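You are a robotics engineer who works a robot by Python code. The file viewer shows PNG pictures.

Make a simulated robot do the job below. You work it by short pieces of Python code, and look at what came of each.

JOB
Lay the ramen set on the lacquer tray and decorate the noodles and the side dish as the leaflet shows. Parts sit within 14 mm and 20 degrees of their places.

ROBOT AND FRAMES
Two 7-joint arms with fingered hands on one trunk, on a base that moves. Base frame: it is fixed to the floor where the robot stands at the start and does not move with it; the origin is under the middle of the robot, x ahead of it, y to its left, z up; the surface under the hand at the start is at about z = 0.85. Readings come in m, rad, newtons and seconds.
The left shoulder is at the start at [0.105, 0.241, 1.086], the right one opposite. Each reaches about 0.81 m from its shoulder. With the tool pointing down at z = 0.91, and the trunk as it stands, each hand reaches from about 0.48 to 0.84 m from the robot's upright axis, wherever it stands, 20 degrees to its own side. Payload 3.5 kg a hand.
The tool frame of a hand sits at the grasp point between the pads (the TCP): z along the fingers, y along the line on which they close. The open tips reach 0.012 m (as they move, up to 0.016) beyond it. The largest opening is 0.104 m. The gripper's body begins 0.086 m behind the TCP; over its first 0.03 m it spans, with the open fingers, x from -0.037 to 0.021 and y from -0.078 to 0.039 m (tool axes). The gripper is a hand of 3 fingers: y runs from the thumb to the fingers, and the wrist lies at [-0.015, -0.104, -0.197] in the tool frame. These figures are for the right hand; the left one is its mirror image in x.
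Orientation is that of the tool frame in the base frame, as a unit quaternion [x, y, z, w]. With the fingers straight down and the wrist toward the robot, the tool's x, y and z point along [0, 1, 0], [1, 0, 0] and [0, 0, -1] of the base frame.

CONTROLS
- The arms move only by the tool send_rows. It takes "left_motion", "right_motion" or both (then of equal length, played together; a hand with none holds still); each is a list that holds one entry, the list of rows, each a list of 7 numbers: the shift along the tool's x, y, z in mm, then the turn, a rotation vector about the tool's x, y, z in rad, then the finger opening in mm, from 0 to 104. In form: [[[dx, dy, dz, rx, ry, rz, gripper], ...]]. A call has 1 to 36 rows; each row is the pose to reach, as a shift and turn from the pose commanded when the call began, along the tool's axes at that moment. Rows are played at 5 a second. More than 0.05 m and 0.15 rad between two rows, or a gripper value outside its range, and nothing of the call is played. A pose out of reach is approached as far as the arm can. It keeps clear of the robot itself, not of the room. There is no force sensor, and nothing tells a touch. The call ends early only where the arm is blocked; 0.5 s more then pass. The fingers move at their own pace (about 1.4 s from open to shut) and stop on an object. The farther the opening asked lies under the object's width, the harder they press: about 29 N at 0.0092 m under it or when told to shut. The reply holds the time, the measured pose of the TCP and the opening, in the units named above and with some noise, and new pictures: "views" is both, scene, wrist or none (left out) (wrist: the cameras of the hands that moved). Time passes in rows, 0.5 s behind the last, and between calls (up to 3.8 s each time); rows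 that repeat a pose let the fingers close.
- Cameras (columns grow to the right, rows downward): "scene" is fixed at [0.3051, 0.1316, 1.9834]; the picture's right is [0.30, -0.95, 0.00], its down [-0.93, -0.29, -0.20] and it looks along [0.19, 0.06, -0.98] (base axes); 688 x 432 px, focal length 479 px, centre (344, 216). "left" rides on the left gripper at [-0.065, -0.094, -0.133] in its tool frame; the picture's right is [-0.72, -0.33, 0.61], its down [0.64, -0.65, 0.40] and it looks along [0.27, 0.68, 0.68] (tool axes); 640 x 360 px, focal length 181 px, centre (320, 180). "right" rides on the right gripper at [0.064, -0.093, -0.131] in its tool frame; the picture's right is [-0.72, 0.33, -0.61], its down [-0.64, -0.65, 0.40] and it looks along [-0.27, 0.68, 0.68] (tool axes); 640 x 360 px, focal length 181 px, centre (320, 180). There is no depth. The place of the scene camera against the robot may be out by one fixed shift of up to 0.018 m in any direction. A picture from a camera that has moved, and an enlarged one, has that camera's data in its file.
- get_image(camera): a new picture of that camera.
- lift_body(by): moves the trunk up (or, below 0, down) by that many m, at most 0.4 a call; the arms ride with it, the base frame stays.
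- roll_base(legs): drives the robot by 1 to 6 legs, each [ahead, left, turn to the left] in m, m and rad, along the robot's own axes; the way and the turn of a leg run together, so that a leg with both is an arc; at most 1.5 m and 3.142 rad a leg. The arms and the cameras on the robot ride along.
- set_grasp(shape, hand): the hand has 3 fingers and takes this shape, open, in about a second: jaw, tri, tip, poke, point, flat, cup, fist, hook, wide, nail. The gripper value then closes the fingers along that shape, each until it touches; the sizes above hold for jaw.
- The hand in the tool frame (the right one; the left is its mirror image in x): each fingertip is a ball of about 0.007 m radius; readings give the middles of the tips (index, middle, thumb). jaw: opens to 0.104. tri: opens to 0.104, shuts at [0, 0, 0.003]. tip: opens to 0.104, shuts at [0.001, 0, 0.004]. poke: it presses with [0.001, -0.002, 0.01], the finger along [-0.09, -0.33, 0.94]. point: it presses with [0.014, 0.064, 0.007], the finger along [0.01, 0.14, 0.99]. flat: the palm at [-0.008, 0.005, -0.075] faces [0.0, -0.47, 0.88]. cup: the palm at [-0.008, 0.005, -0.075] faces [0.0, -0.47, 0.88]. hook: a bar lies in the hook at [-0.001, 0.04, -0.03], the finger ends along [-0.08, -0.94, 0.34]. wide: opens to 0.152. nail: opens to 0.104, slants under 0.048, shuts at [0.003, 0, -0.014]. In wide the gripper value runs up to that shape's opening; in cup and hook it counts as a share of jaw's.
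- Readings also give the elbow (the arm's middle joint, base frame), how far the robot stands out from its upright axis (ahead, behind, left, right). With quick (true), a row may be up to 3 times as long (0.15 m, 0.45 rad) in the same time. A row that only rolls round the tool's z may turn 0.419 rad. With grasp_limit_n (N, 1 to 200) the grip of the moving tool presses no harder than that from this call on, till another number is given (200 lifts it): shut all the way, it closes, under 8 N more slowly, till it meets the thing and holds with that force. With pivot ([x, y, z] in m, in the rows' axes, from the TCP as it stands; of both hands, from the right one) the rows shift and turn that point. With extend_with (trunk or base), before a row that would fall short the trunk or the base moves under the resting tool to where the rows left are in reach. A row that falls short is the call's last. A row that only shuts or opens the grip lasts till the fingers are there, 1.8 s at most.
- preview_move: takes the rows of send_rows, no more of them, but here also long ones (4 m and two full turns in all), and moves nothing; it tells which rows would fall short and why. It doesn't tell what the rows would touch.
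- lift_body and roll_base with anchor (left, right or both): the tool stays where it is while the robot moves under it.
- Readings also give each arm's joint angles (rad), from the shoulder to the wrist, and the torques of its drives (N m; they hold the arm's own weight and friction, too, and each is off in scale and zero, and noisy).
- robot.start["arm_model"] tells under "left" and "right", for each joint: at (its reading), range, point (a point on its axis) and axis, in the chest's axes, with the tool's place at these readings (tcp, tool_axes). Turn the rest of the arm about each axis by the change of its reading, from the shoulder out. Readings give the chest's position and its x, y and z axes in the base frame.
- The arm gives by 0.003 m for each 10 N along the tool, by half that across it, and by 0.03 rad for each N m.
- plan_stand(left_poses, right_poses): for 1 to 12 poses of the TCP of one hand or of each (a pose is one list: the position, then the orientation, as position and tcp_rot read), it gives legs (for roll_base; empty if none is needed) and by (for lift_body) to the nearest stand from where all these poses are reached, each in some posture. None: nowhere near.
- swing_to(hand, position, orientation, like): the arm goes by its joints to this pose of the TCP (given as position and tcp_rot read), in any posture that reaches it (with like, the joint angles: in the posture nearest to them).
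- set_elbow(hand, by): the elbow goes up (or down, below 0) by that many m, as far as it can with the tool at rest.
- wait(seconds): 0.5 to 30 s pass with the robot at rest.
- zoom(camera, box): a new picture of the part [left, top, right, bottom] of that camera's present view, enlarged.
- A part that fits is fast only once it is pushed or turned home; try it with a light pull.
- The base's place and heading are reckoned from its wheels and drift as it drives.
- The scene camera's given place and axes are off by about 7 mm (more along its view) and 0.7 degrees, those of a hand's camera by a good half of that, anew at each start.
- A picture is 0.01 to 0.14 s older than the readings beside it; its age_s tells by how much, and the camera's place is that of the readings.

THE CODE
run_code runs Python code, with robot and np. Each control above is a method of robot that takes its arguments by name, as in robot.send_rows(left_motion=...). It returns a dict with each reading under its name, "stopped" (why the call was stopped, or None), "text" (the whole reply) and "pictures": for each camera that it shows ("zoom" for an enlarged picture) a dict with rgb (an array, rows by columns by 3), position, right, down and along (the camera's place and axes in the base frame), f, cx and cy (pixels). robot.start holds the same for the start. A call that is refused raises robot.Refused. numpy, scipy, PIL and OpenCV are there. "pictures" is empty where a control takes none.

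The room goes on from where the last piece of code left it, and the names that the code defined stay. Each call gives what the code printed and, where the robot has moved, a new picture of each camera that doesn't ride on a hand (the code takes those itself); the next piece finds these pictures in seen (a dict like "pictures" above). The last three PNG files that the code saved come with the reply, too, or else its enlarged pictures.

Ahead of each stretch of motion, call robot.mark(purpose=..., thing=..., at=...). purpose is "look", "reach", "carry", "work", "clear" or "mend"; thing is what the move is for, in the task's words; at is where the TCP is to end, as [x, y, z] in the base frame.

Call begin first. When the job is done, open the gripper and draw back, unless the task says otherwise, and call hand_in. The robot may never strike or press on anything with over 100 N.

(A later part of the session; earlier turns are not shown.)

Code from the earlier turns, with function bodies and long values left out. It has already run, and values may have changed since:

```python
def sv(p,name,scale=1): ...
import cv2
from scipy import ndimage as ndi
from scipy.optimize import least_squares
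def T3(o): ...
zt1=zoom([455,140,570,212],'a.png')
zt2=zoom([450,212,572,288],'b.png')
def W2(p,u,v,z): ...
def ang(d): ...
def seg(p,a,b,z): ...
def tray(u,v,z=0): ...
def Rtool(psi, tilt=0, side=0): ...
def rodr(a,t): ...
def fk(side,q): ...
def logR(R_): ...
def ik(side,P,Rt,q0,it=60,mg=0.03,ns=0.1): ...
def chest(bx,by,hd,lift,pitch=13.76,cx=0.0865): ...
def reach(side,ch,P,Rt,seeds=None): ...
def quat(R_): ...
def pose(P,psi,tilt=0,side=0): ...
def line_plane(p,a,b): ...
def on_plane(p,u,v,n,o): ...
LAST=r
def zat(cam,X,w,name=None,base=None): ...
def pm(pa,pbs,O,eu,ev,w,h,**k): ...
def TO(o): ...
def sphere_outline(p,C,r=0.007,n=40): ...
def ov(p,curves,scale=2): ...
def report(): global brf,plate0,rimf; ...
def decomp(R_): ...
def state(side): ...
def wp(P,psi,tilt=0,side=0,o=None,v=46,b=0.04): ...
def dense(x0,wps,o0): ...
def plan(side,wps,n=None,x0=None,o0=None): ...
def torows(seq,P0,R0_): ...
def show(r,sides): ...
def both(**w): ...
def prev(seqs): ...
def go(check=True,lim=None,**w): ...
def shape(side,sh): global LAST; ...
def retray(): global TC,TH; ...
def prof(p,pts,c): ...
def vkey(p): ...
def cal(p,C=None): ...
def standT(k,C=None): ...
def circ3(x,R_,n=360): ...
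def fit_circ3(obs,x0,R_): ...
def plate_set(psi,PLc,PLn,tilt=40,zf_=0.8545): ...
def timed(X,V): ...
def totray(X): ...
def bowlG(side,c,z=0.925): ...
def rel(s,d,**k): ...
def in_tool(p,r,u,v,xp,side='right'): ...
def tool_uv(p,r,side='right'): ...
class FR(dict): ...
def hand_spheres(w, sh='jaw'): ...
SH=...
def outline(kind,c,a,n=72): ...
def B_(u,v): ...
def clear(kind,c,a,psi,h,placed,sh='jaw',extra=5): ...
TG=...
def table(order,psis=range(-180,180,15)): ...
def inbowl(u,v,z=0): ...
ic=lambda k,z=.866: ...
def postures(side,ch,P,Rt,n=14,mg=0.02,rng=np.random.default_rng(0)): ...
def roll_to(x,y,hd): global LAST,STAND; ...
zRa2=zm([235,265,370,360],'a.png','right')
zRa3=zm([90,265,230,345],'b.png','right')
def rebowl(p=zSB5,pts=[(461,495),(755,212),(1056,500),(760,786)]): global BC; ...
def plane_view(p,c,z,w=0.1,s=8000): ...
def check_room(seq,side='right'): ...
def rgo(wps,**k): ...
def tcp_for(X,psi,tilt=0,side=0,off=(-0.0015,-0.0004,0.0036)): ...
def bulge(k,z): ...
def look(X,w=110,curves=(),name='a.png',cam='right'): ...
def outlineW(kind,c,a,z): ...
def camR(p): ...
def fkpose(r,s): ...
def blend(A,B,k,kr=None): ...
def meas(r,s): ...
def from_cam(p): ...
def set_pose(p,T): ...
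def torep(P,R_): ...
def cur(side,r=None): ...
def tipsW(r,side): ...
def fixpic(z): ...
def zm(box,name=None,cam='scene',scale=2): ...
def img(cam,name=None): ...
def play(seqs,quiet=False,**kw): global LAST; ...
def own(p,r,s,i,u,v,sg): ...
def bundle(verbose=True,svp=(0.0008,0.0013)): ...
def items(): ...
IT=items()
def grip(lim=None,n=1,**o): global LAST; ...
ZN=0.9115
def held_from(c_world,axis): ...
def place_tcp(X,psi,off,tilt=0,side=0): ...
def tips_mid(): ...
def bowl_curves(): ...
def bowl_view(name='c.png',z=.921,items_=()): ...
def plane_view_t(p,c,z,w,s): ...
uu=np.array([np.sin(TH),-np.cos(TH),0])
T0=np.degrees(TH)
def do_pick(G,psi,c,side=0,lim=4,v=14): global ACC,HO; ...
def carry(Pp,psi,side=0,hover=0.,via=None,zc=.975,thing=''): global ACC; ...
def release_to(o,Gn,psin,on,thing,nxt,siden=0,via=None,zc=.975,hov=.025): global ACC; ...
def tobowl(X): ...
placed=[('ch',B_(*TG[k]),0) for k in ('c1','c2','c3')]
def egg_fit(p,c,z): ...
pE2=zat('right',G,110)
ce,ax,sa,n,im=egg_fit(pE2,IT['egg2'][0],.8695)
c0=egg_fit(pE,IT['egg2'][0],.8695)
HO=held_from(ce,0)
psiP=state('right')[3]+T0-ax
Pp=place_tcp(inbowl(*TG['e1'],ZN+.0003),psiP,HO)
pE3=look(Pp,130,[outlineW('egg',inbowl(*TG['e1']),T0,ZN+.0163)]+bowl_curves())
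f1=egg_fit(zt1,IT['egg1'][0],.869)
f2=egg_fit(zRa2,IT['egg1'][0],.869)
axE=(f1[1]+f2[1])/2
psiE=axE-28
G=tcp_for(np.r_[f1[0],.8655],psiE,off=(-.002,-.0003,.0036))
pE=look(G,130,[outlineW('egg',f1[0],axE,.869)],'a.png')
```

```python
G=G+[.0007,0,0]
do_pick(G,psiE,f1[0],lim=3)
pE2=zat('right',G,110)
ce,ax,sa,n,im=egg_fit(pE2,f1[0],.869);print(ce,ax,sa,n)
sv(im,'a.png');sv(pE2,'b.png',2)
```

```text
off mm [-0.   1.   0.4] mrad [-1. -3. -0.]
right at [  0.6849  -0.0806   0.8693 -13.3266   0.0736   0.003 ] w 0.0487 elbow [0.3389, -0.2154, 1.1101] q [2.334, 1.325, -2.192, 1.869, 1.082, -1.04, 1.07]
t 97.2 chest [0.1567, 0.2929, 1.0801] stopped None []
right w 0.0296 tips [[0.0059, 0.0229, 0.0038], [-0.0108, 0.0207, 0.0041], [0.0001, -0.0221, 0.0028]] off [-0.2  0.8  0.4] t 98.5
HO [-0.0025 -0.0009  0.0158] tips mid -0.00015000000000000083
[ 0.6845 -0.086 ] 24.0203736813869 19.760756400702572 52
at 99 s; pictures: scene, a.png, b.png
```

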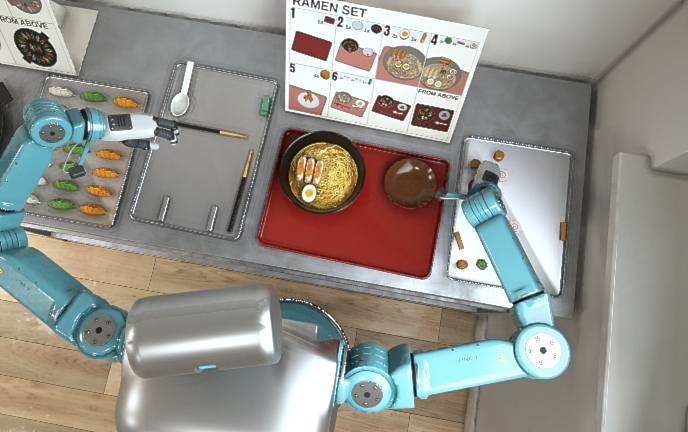

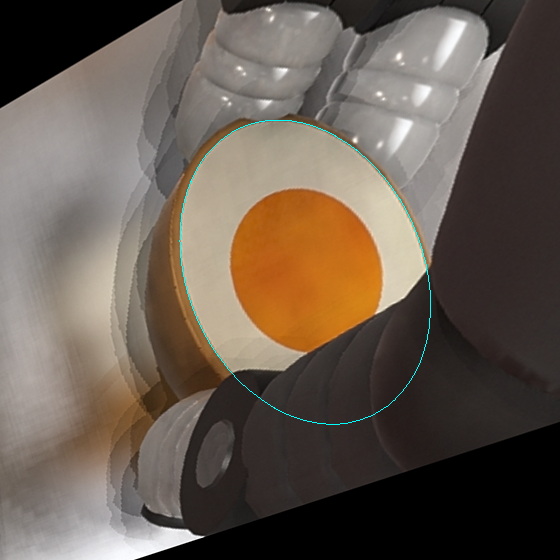

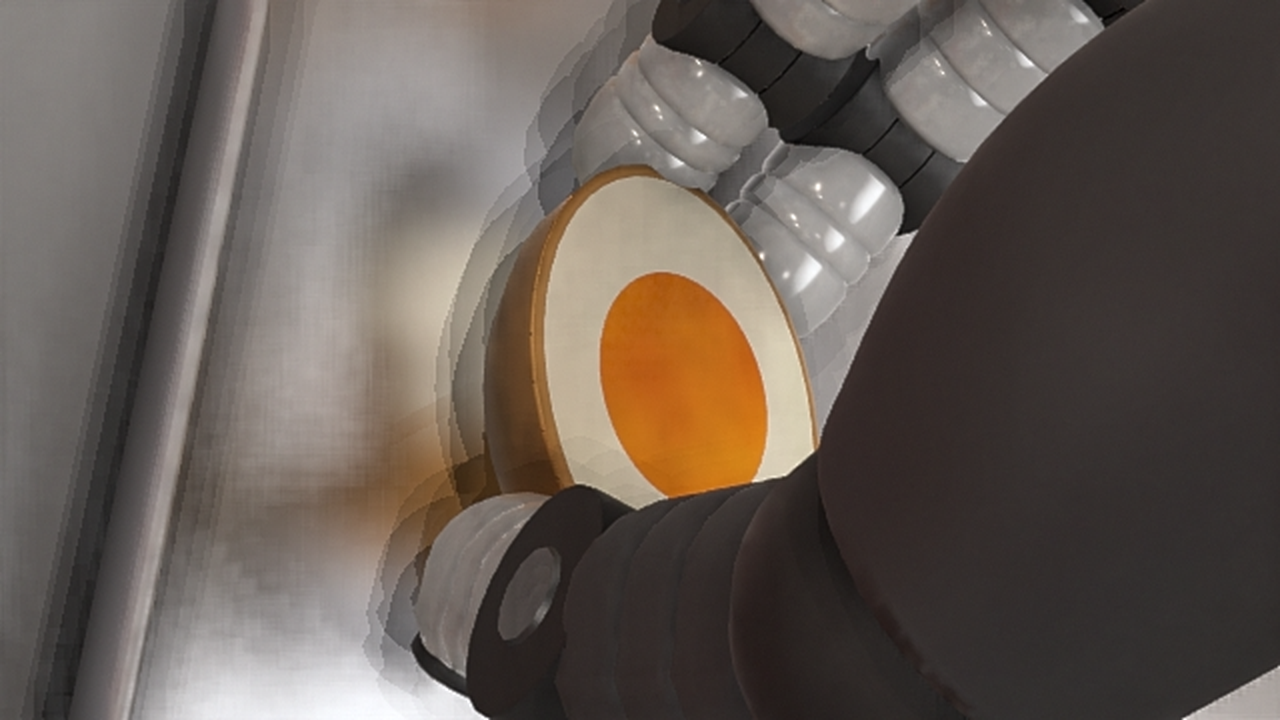

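```python
def clear2(Pt,psi,w,placed,sh='jaw',side=0):
    S_=hand_spheres(w,sh);X=Pt+(np.c_[S_[:,0],S_[:,1],3.6-S_[:,2]]/1000)@Rtool(psi,0,side).T
    uv=np.array([tobowl(x) for x in X]);XY=np.c_[uv[:,1],-uv[:,0]];Z=(X[:,2]-ZN)*1000;r=np.linalg.norm(XY,axis=1)
    d=np.array([13.5,29.]);t=np.clip(((r-80)*d[0]+Z*d[1])/(d@d),0,1);dw=np.hypot(r-80-t*d[0],Z-t*d[1])*np.where((r<80+0.466*Z)|(Z>29),1,-1)-S_[:,3];out=[dw.min()]
    for k2,c2,a2 in placed:
        dd=np.sqrt(((XY[:,None]-outline(k2,c2,a2)[None])**2).sum(2).min(1));out.append((np.hypot(dd,np.maximum(0,Z-SH[k2][3]))-S_[:,3]).min())
    return np.round(out,1)
placed.append(('egg',B_(-20.3,-52),0));TG['e2']=(19,-50.5)
HO=held_from(ce,0);psiP=state('right')[3]+T0+3-ax
Pp=place_tcp(inbowl(*TG['e2'],ZN+.0003),psiP,HO);print(psiP,clear2(Pp,psiP,41,placed))
carry(Pp,psiP,thing='egg half',zc=.978,hover=.016)
pE3=look(Pp,130,[outlineW('egg',inbowl(*TG['e2']),T0,ZN+.0323)]+bowl_curves())
f3=egg_fit(pE3,inbowl(*TG['e2']),ZN+.0323);print(f3[:4],inbowl(*TG['e2']));sv(f3[4],'b.png');zat('left',Pp,100,'c.png')
```

```text
-29.552043373408264 [ 6.2 58.6 42.1 22.   1.7]
room (sill/wall, leaflet, lowest): {'wrist': (np.float64(0.196), np.float64(0.258), np.float64(1.021)), 'cam': (np.float64(0.294), np.float64(0.195), np.float64(0.982)), 'knuckle': (np.float64(0.193), np.float64(0.109), np.float64(0.902)), 'palm': (np.float64(0.189), np.float64(0.186), np.float64(0.947))}
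13 rows: every row is in reach
right fingertips at the last pose, as now bent (base frame): [[0.566, 0.245, 0.941], [0.556, 0.232, 0.941], [0.524, 0.262, 0.942]]
  off mm [-0.2  1.5  2.3] mrad [-0.  0. -3.]
right at [  0.5442   0.2547   0.9443 -29.6306   0.0001  -0.009 ] w 0.0287 elbow [0.4716, 0.0212, 1.2235] q [2.344, 0.319, -1.864, 2.091, 1.494, -1.688, 2.34]
t 101.7 chest [0.1527, 0.2922, 1.0859] stopped None []
0.0287 [[0.0062, 0.0216, 0.0043], [-0.0108, 0.0207, 0.0041], [0.0001, -0.0221, 0.0028]]
(array([0.5432, 0.2489]), np.float64(4.671177405784903), np.float64(20.080800361692287), 56) [0.5426 0.2491 0.    ]
at 102 s; pictures: scene, a.png, b.png, c.png
```

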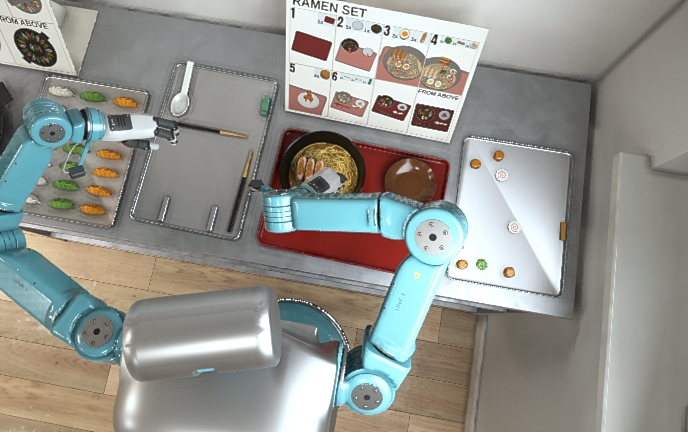

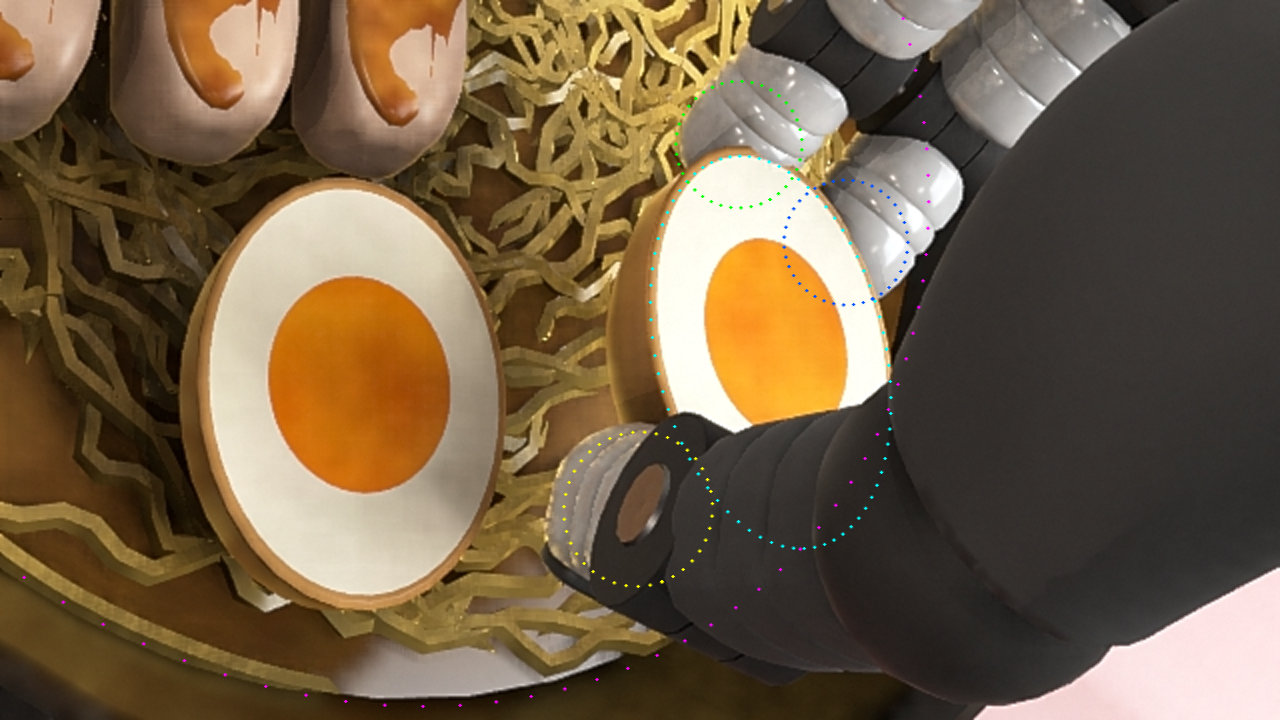

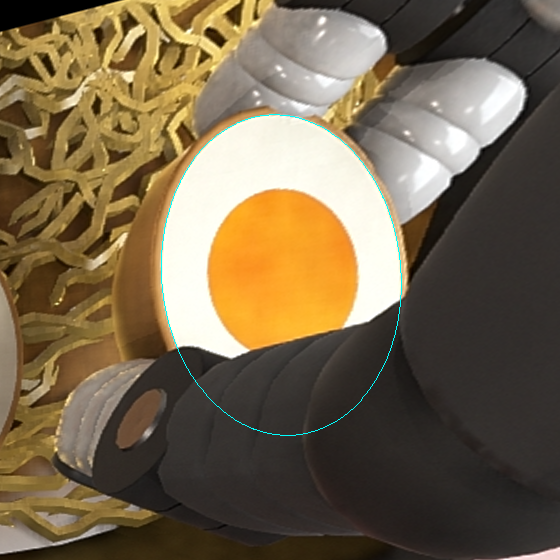

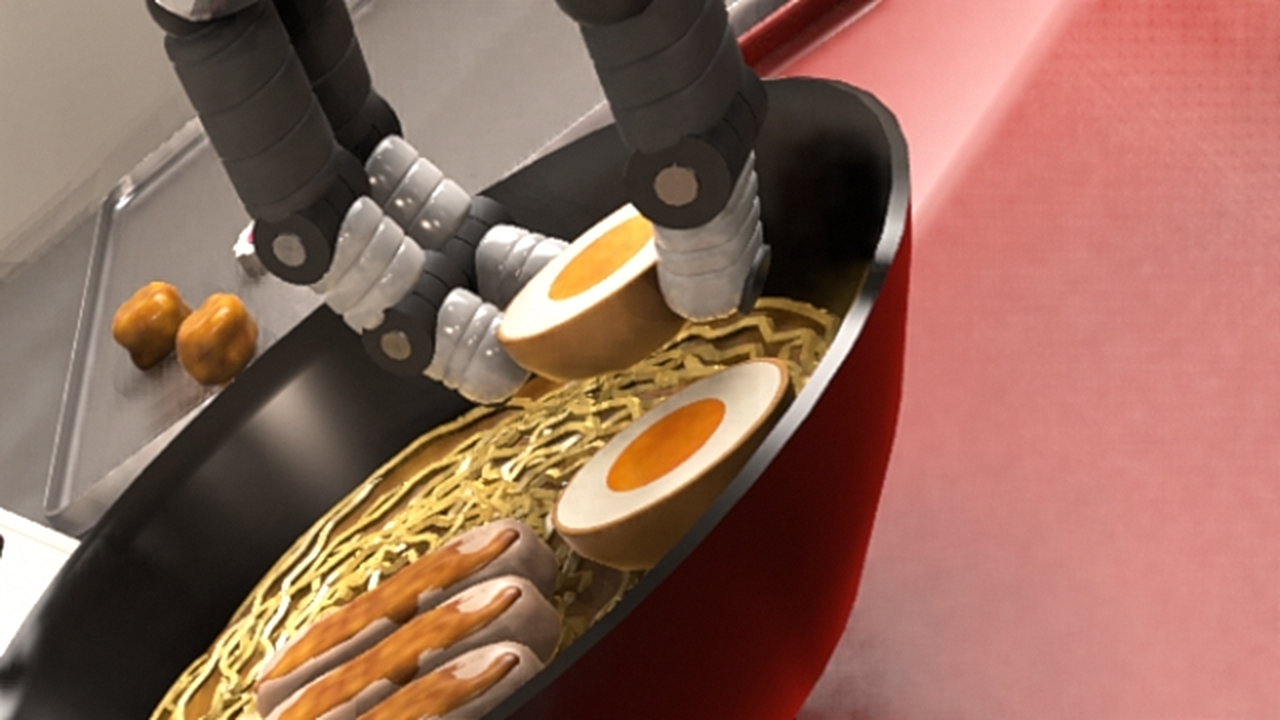

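```python
psiP=state('right')[3]+3;Pq=place_tcp(inbowl(19.7,-50.5,ZN+.0003),psiP,HO);print(clear2(Pq,psiP,40,placed))
play(both(right=[wp(Pq+[0,0,.011],psiP,v=7,b=.002),wp(Pq,psiP,v=7)]));print(LAST['right_fingertips'])
pE4=look(Pq,130,[],'b.png')
placed.append(('egg',B_(19.7,-50.5),3));TG['s']=(15,4)
print([(p,clear('scal',B_(*TG['s']),0,p,8.5,placed,extra=6)[1].round(1)) for p in range(-40,100,10)])
```

```text
[ 5.7 60.4 41.1 21.   3.8]
  off mm [1.  1.1 0.2] mrad [ 0.  1. -0.]
right at [  0.5445   0.2539   0.9274 -26.6611  -0.0139  -0.0011] w 0.028 elbow [0.4745, 0.019, 1.2115] q [2.309, 0.332, -1.89, 2.126, 1.426, -1.653, 2.33]
t 102.9 chest [0.1529, 0.2923, 1.0858] stopped None []
[[0.0066, 0.021, 0.0029], [-0.0108, 0.0207, 0.0041], [0.0009, -0.0208, 0.0021]]
[(-40, np.float64(-5.1)), (-30, np.float64(-2.3)), (-20, np.float64(1.3)), (-10, np.float64(2.7)), (0, np.float64(0.2)), (10, np.float64(-0.8)), (20, np.float64(-4.4)), (30, np.float64(-6.2)), (40, np.float64(-6.0)), (50, np.float64(-4.9)), (60, np.float64(-4.1)), (70, np.float64(-6.1)), (80, np.float64(-6.4)), (90, np.float64(-5.1))]
at 103 s; pictures: scene, b.png
```

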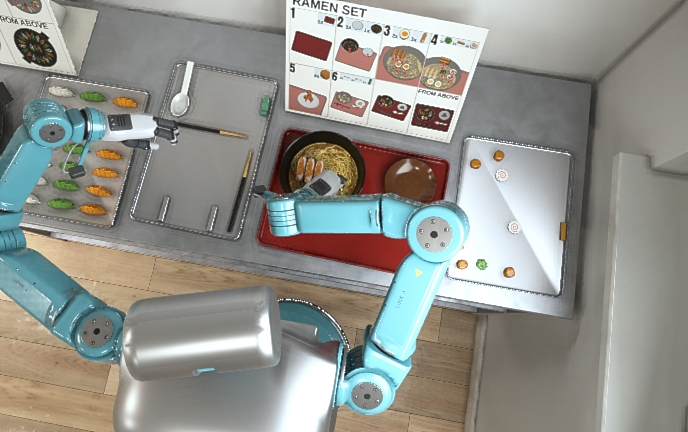

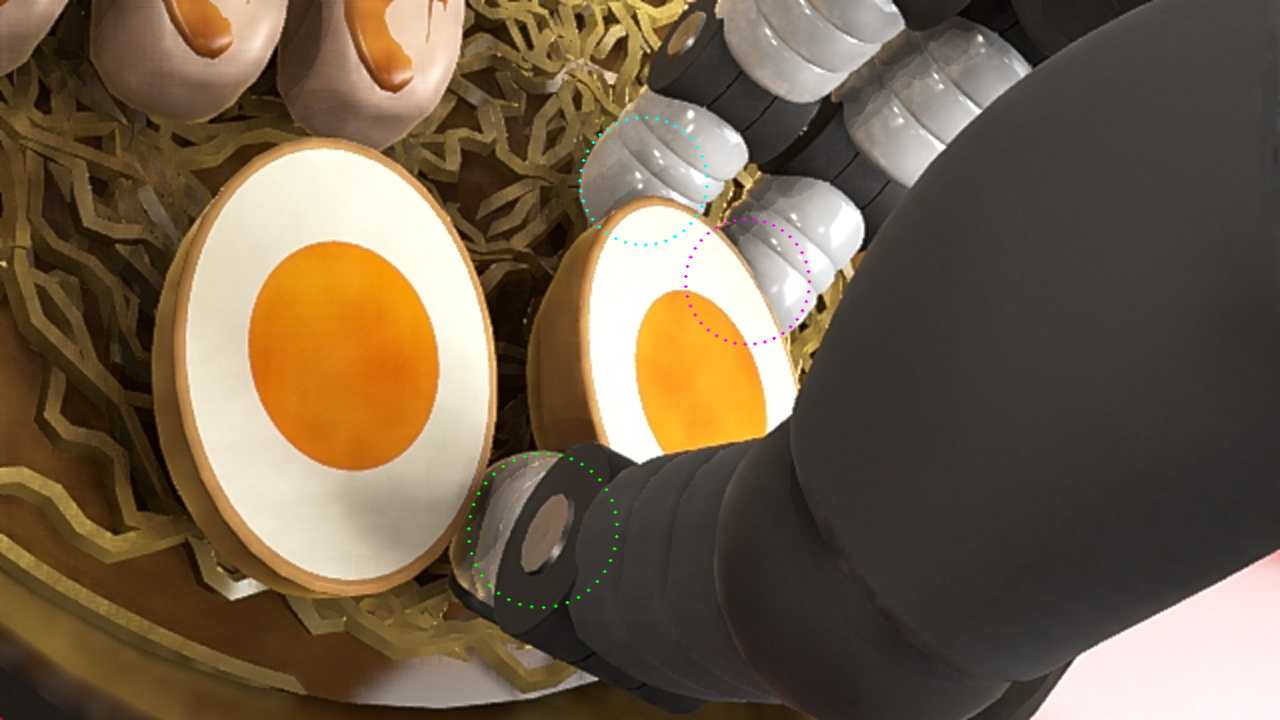

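```python
TG['s']=(16,6);print([(p,clear('scal',B_(*TG['s']),0,p,8.5,placed,extra=6)[1].round(1)) for p in range(-25,10,5)])
psiS=T0-12;G=tcp_for(bulge('scal',.862),psiS,off=(-.002,-.0003,.0036))
release_to(40,G,psiS,38,'egg half','scallions',zc=.978)
pS_=look(G,130,[outlineW('scal',IT['scal'][0],0,.859)],'a.png');sv(pS_,'b.png',2)
bv=bowl_view('c.png',.9275,['e1','e2'])
```

```text
[(-25, np.float64(0.4)), (-20, np.float64(2.4)), (-15, np.float64(4.4)), (-10, np.float64(3.7)), (-5, np.float64(2.5)), (0, np.float64(1.7)), (5, np.float64(1.2))]
right w 0.0382 tips [[0.0063, 0.0267, 0.0037], [-0.0104, 0.0273, 0.0037], [-0.0001, -0.028, 0.0034]] off [0.4 0.9 0.5] t 104.1
room (sill/wall, leaflet, lowest): {'wrist': (np.float64(0.142), np.float64(0.349), np.float64(1.035)), 'cam': (np.float64(0.243), np.float64(0.297), np.float64(0.996)), 'knuckle': (np.float64(0.152), np.float64(0.19), np.float64(0.916)), 'palm': (np.float64(0.142), np.float64(0.262), np.float64(0.961))}
14 rows: right hand would fall short: row 8, 9, 10 (row 8: joint 4 at its end (1 is at the shoulder); short by 0.035 m and 0.035 rad; another posture of the arm reaches the last pose; with extend_with the robot looks for a place from which the rows are in reach)
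right fingertips at the last pose, as now bent (base frame): [[0.531, -0.142, 0.886], [0.529, -0.159, 0.886], [0.476, -0.141, 0.887]]
Traceback (most recent call last):
  File "code68", line 3, in <module>
    release_to(40,G,psiS,38,'egg half','scallions',zc=.978)
    ~~~~~~~~~~^^^^^^^^^^^^^^^^^^^^^^^^^^^^^^^^^^^^^^^^^^^^^
  File "code56", line 17, in release_to
    rgo([wp([s0[0],s0[1],zc],*s0[3:],v=20,b=.018)]+mid+[wp(Gn+[0,0,.06],psin,0,siden,o=on,b=.025),wp(Gn+[0,0,hov],psin,0,siden,v=20)])
    ~~~^^^^^^^^^^^^^^^^^^^^^^^^^^^^^^^^^^^^^^^^^^^^^^^^^^^^^^^^^^^^^^^^^^^^^^^^^^^^^^^^^^^^^^^^^^^^^^^^^^^^^^^^^^^^^^^^^^^^^^^^^^^^^^^
  File "code49", line 12, in rgo
    if not prev(sq): raise RuntimeError('preview')
                     ^^^^^^^^^^^^^^^^^^^^^^^^^^^^^
RuntimeError: preview
at 104 s; pictures: scene
```

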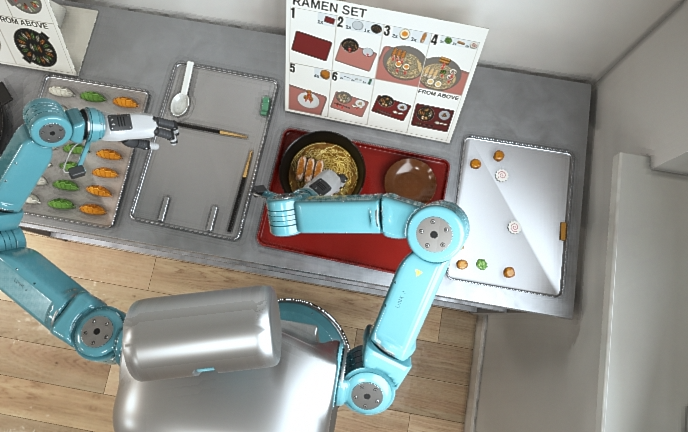

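```python
s0=state('right')
rgo([wp([s0[0],s0[1],.978],*s0[3:],v=20,b=.018),wp([.60,.12,.975],-20,b=.08),wp([.585,-.05,.955],-12,b=.08),wp(G+[0,0,.055],psiS,b=.02),wp(G+[0,0,.025],psiS,v=20)])
pS_=look(G,130,[outlineW('scal',IT['scal'][0],0,.859)],'a.png');sv(pS_,'b.png',2)
bv=bowl_view('c.png',.9275,['e1','e2'])
```

```text
room (sill/wall, leaflet, lowest): {'wrist': (np.float64(0.142), np.float64(0.342), np.float64(1.035)), 'cam': (np.float64(0.243), np.float64(0.296), np.float64(0.996)), 'knuckle': (np.float64(0.153), np.float64(0.176), np.float64(0.916)), 'palm': (np.float64(0.142), np.float64(0.251), np.float64(0.961))}
15 rows: every row is in reach
right fingertips at the last pose, as now bent (base frame): [[0.531, -0.142, 0.886], [0.529, -0.159, 0.886], [0.476, -0.141, 0.887]]
  off mm [0.8 0.5 0.6] mrad [ 4. -2. -0.]
right at [ 0.5069 -0.1411  0.8909 -7.2155  0.0263  0.1006] w 0.0383 elbow [0.148, -0.2279, 0.9894] q [2.503, 2.105, -1.979, 2.339, 1.143, -1.379, 0.52]
t 107.5 chest [0.1528, 0.2922, 1.0863] stopped None []
at 108 s; pictures: scene, a.png, b.png, c.png
```

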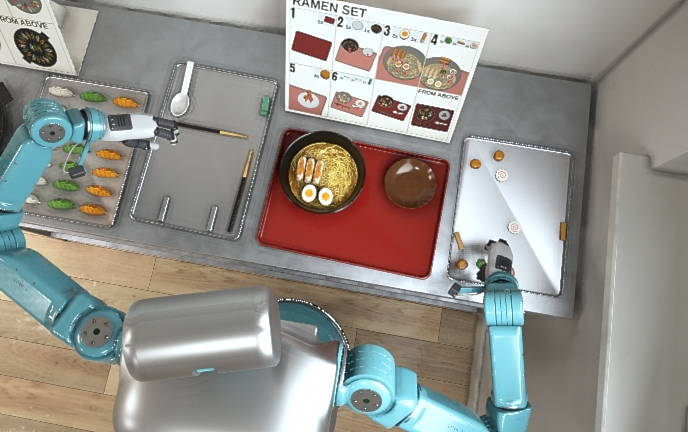

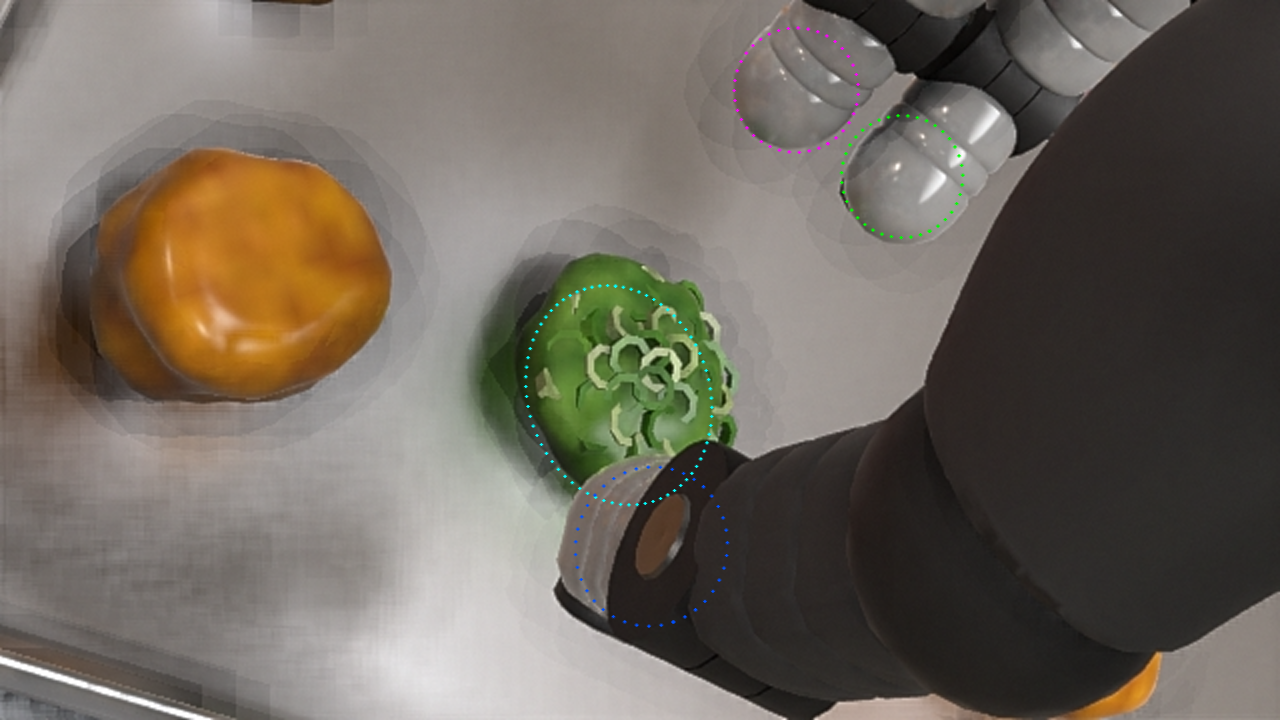

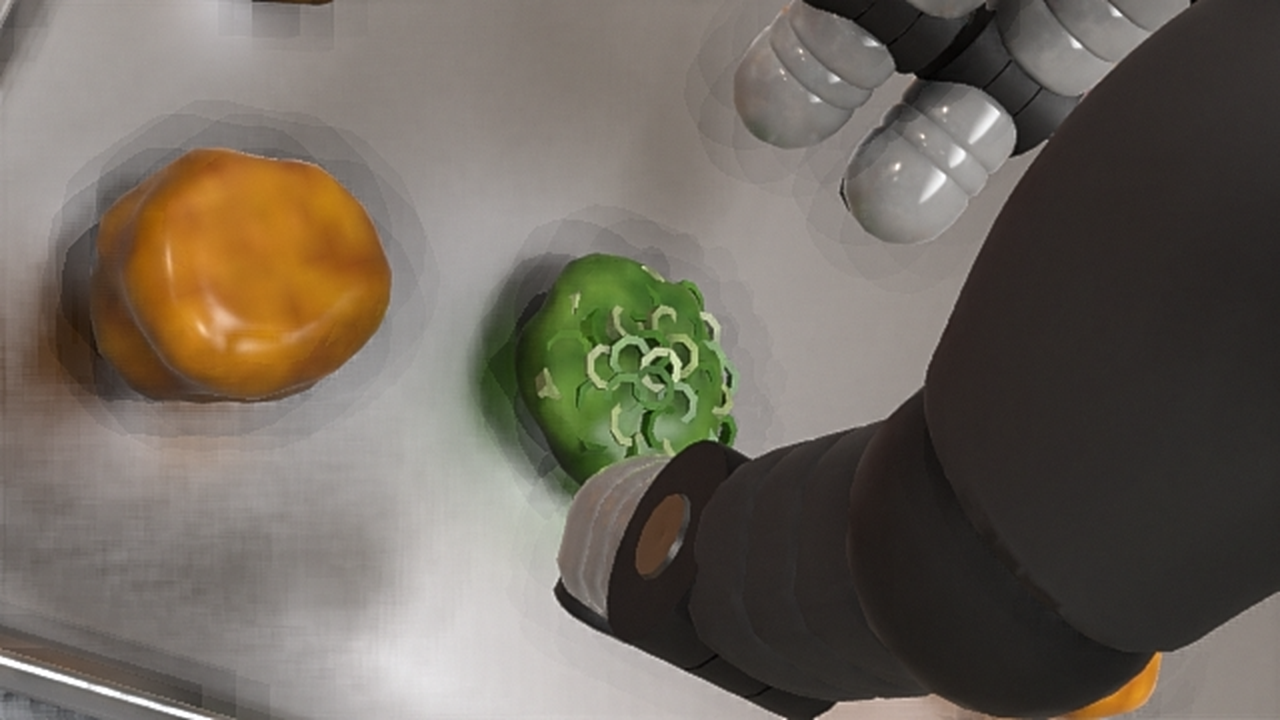

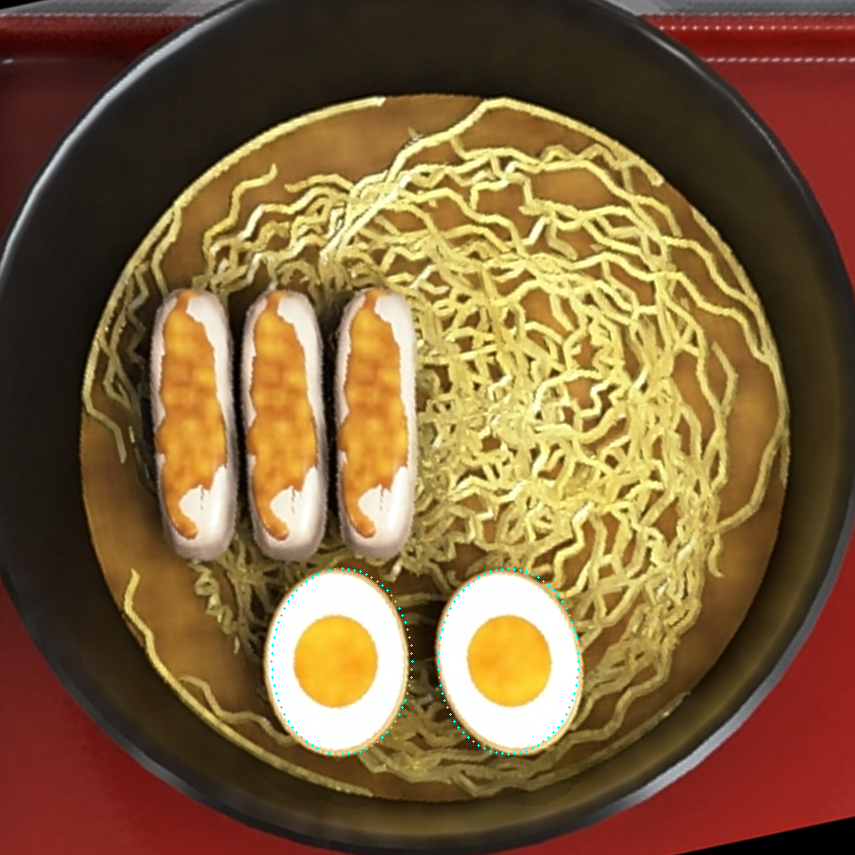

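```python
sv(np.hstack([plane_view(zt2,IT['scal'][0],.864,.05,12000),plane_view(pS_,IT['scal'][0],.864,.05,12000)]),'a.png')
sv(np.hstack([plane_view(zt2,IT['k3'][0],.874,.05,12000),plane_view(pS_,IT['k3'][0],.874,.05,12000)]),'b.png')
pmen=zat('right',IT['men1'][0],110,'c.png')
print(IT['scal'],IT['k3'])
```

```text
(array([ 0.506 , -0.1433,  0.859 ]), 0, 0.026) (array([ 0.4921, -0.0983,  0.862 ]), 0, 0.026)
at 108 s; pictures: a.png, b.png, c.png
```

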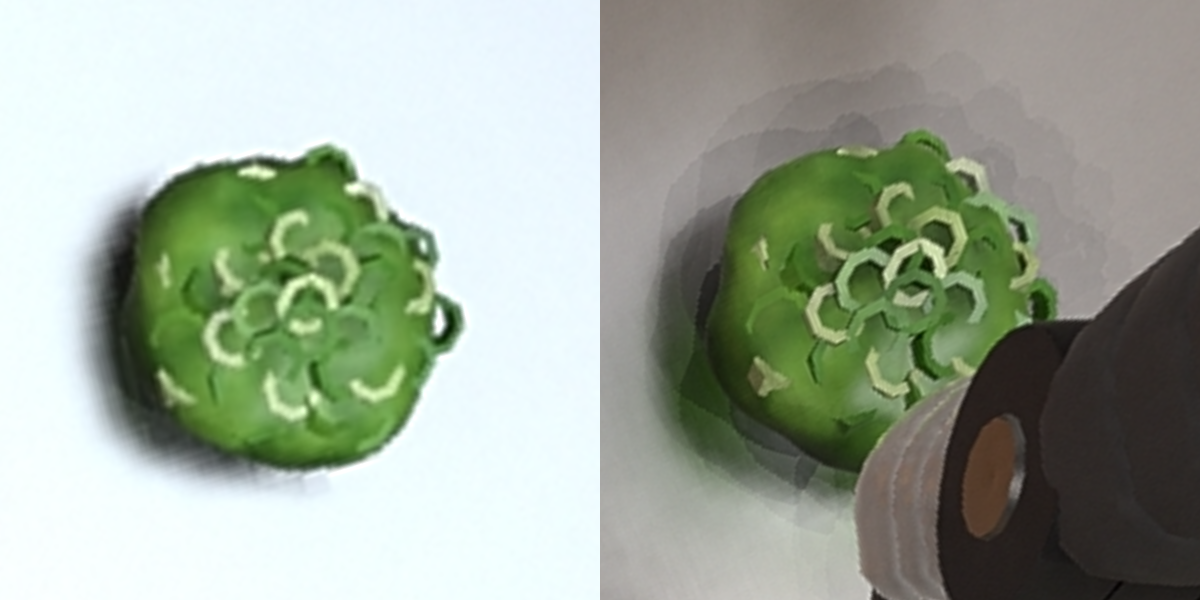

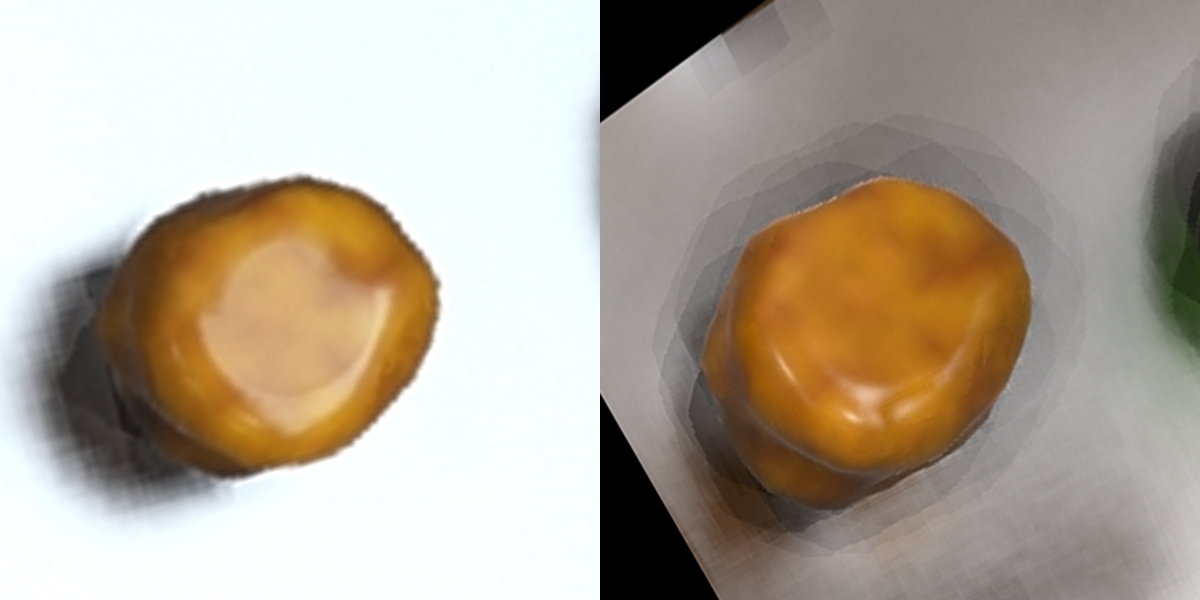

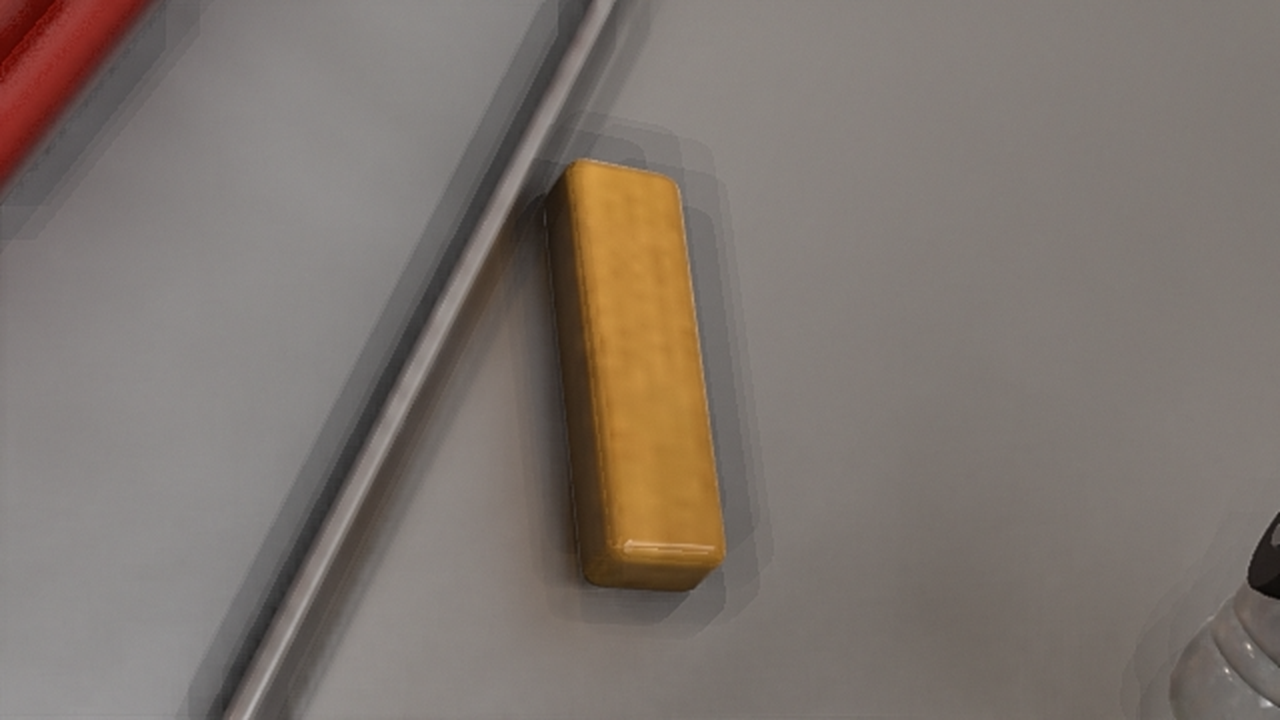

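```python
cS=IT['scal'][0]+[.001,0,0];G=tcp_for(np.r_[cS[:2],.8614],psiS,off=(-.002,-.0003,.0036))
do_pick(G,psiS,cS,lim=3)
pS2=look(G,110,[outlineW('scal',cS,0,.859)],'b.png')
HO[1]=tips_mid()+.001
Pp=place_tcp(inbowl(*TG['s'],ZN+.0003),psiS,HO);print(clear2(Pp,psiS,31,placed))
carry(Pp,psiS,thing='scallions',hover=.012,via=[wp([.585,-.05,.955],psiS,b=.08),wp([.605,.12,.975],psiS,b=.08)])
pS3=look(Pp,130,[outlineW('scal',inbowl(*TG['s']),0,ZN+.018)],'a.png')
```

```text
off mm [ 0.  -0.3  1.6] mrad [ 5. -3. -1.]
right at [ 0.5076 -0.1414  0.8656 -7.2441  0.0568  0.1262] w 0.0384 elbow [0.1425, -0.2243, 0.9842] q [2.463, 2.129, -2.021, 2.339, 1.093, -1.306, 0.524]
t 108.5 chest [0.155, 0.2932, 1.0812] stopped None []
right w 0.0204 tips [[0.0057, 0.0172, 0.0049], [-0.0113, 0.0183, 0.0048], [0.0004, -0.0214, 0.0044]] off [-0.  -0.   1.3] t 109.3
HO [-0.0019 -0.0003  0.0121] tips mid -0.0018249999999999985
[32.  45.7 25.5  5.9 16.5  5.1]
room (sill/wall, leaflet, lowest): {'wrist': (np.float64(0.142), np.float64(0.309), np.float64(1.017)), 'cam': (np.float64(0.242), np.float64(0.278), np.float64(0.978)), 'knuckle': (np.float64(0.157), np.float64(0.138), np.float64(0.898)), 'palm': (np.float64(0.142), np.float64(0.216), np.float64(0.943))}
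15 rows: every row is in reach
right fingertips at the last pose, as now bent (base frame): [[0.615, 0.259, 0.928], [0.614, 0.242, 0.929], [0.577, 0.258, 0.929]]
  off mm [ 0.7  0.2 -3.2] mrad [-0.  2.  2.]
right at [ 0.6     0.2586  0.9346 -7.1715 -0.0489 -0.0098] w 0.0165 elbow [0.4708, -0.0162, 1.2063] q [2.325, 0.447, -1.944, 2.044, 1.281, -1.407, 1.876]
t 112.8 chest [0.1535, 0.2919, 1.0829] stopped None []
0.0165 [[0.0058, 0.0154, 0.0041], [-0.0106, 0.0133, 0.0029], [0.0003, -0.0187, 0.0029]]
at 113 s; pictures: scene, b.png, a.png
```

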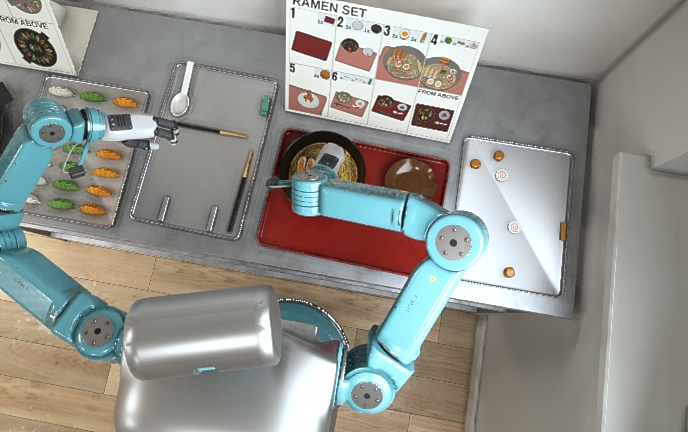

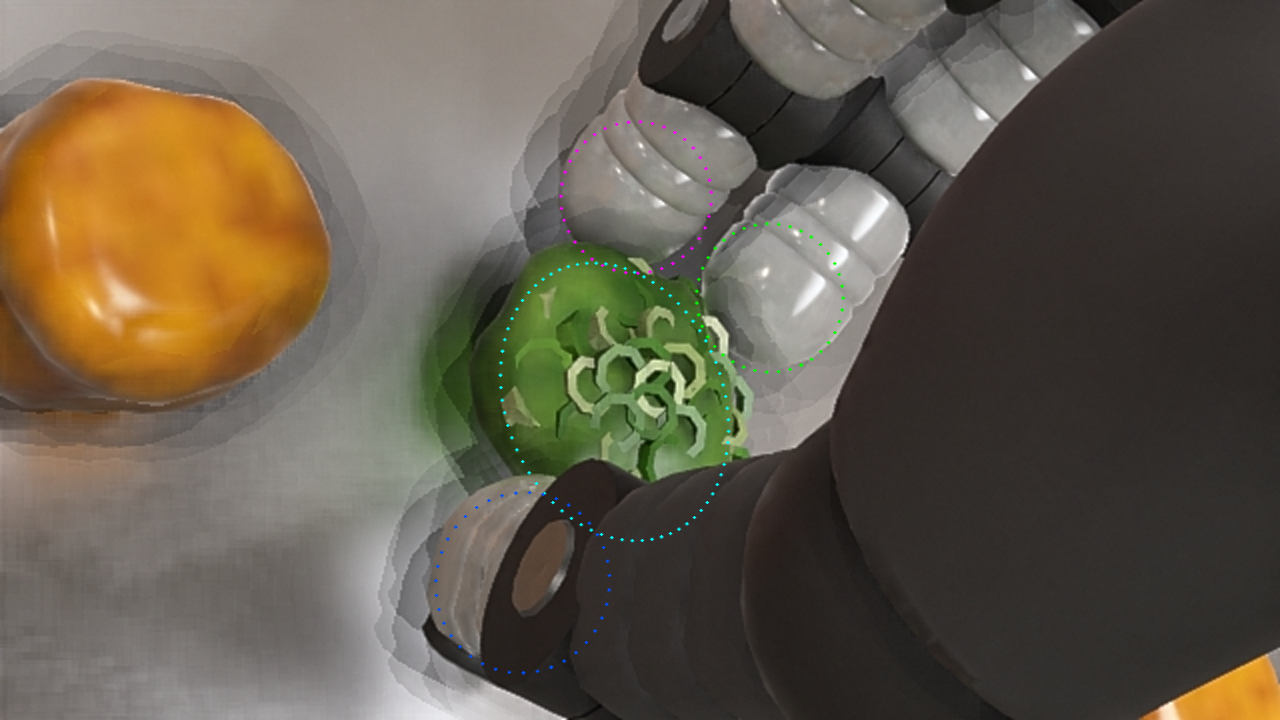

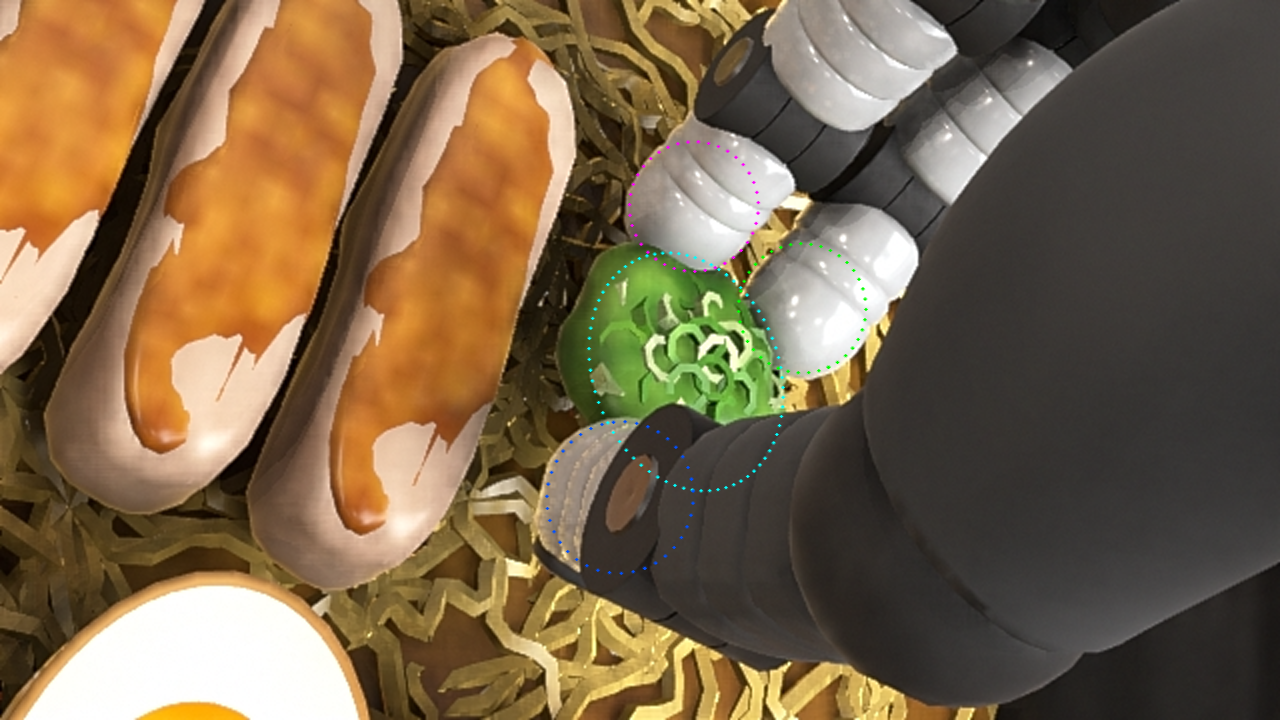

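```python
Pq=Pp+[0,0,.0012]+0.001*uu
play(both(right=[wp(Pq,psiS,v=7)]));print(LAST['right_fingertips'],LAST['right_width'])
robot.mark(purpose='clear',thing='scallions',at=[float(a) for a in Pq+[0,0,.045]]);grip(right=32)
pS4=look(Pq,130,[],'c.png')
cm=IT['men1'][0]
sv(np.hstack([plane_view(pmen,cm,.8632,.07,9000),plane_view(zRa3,cm,.8632,.07,9000)]),'a.png')
# rim crest line from two views
n,o=line_plane(zRa3,(0,209),(1280,60));print(on_plane(pmen,600,5,n,o),on_plane(pmen,236,718,n,o))
n,o=line_plane(zt2,(60,0),(2,480));print(on_plane(pmen,600,5,n,o),on_plane(pmen,236,718,n,o),IT['men1'])
print(T3([(pmen,628,168),(zRa3,783,198),(zt2,75,229)]),T3([(pmen,668,552),(zRa3,255,480),(zt2,136,420)]))
```

```text
off mm [-1.2  1.6  0.7] mrad [ 0. -0.  3.]
right at [ 0.5994  0.2582  0.9254 -7.1495  0.0072  0.0021] w 0.0169 elbow [0.471, -0.0143, 1.2043] q [2.311, 0.447, -1.951, 2.053, 1.26, -1.403, 1.89]
t 113.5 chest [0.1532, 0.292, 1.083] stopped None []
[[0.0072, 0.0142, 0.0046], [-0.0106, 0.0133, 0.0029], [0.0003, -0.0187, 0.0029]] 0.0169
right w 0.0339 tips [[0.0048, 0.0259, 0.0044], [-0.0113, 0.0219, 0.0043], [0.0005, -0.0254, 0.0031]] off [ 0.2 -0.  -0.5] t 115.1
[ 0.5834 -0.055   0.86  ] [ 0.4943 -0.0662  0.861 ]
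[ 0.5764 -0.0553  0.8671] [ 0.4889 -0.0658  0.8726] (array([ 0.5452, -0.078 ,  0.8625]), np.float64(31.8368055288573), np.float64(0.04216647272130219))
(array([ 0.5626, -0.0666,  0.8648]), [0.0001818916958909624, 0.00026042152946854365, 8.673530584050338e-05]) (array([ 0.5274, -0.0887,  0.8641]), [0.00026144661642509427, 0.000203394431978604, 0.0002660023661574248])
at 115 s; pictures: scene, c.png, a.png
```

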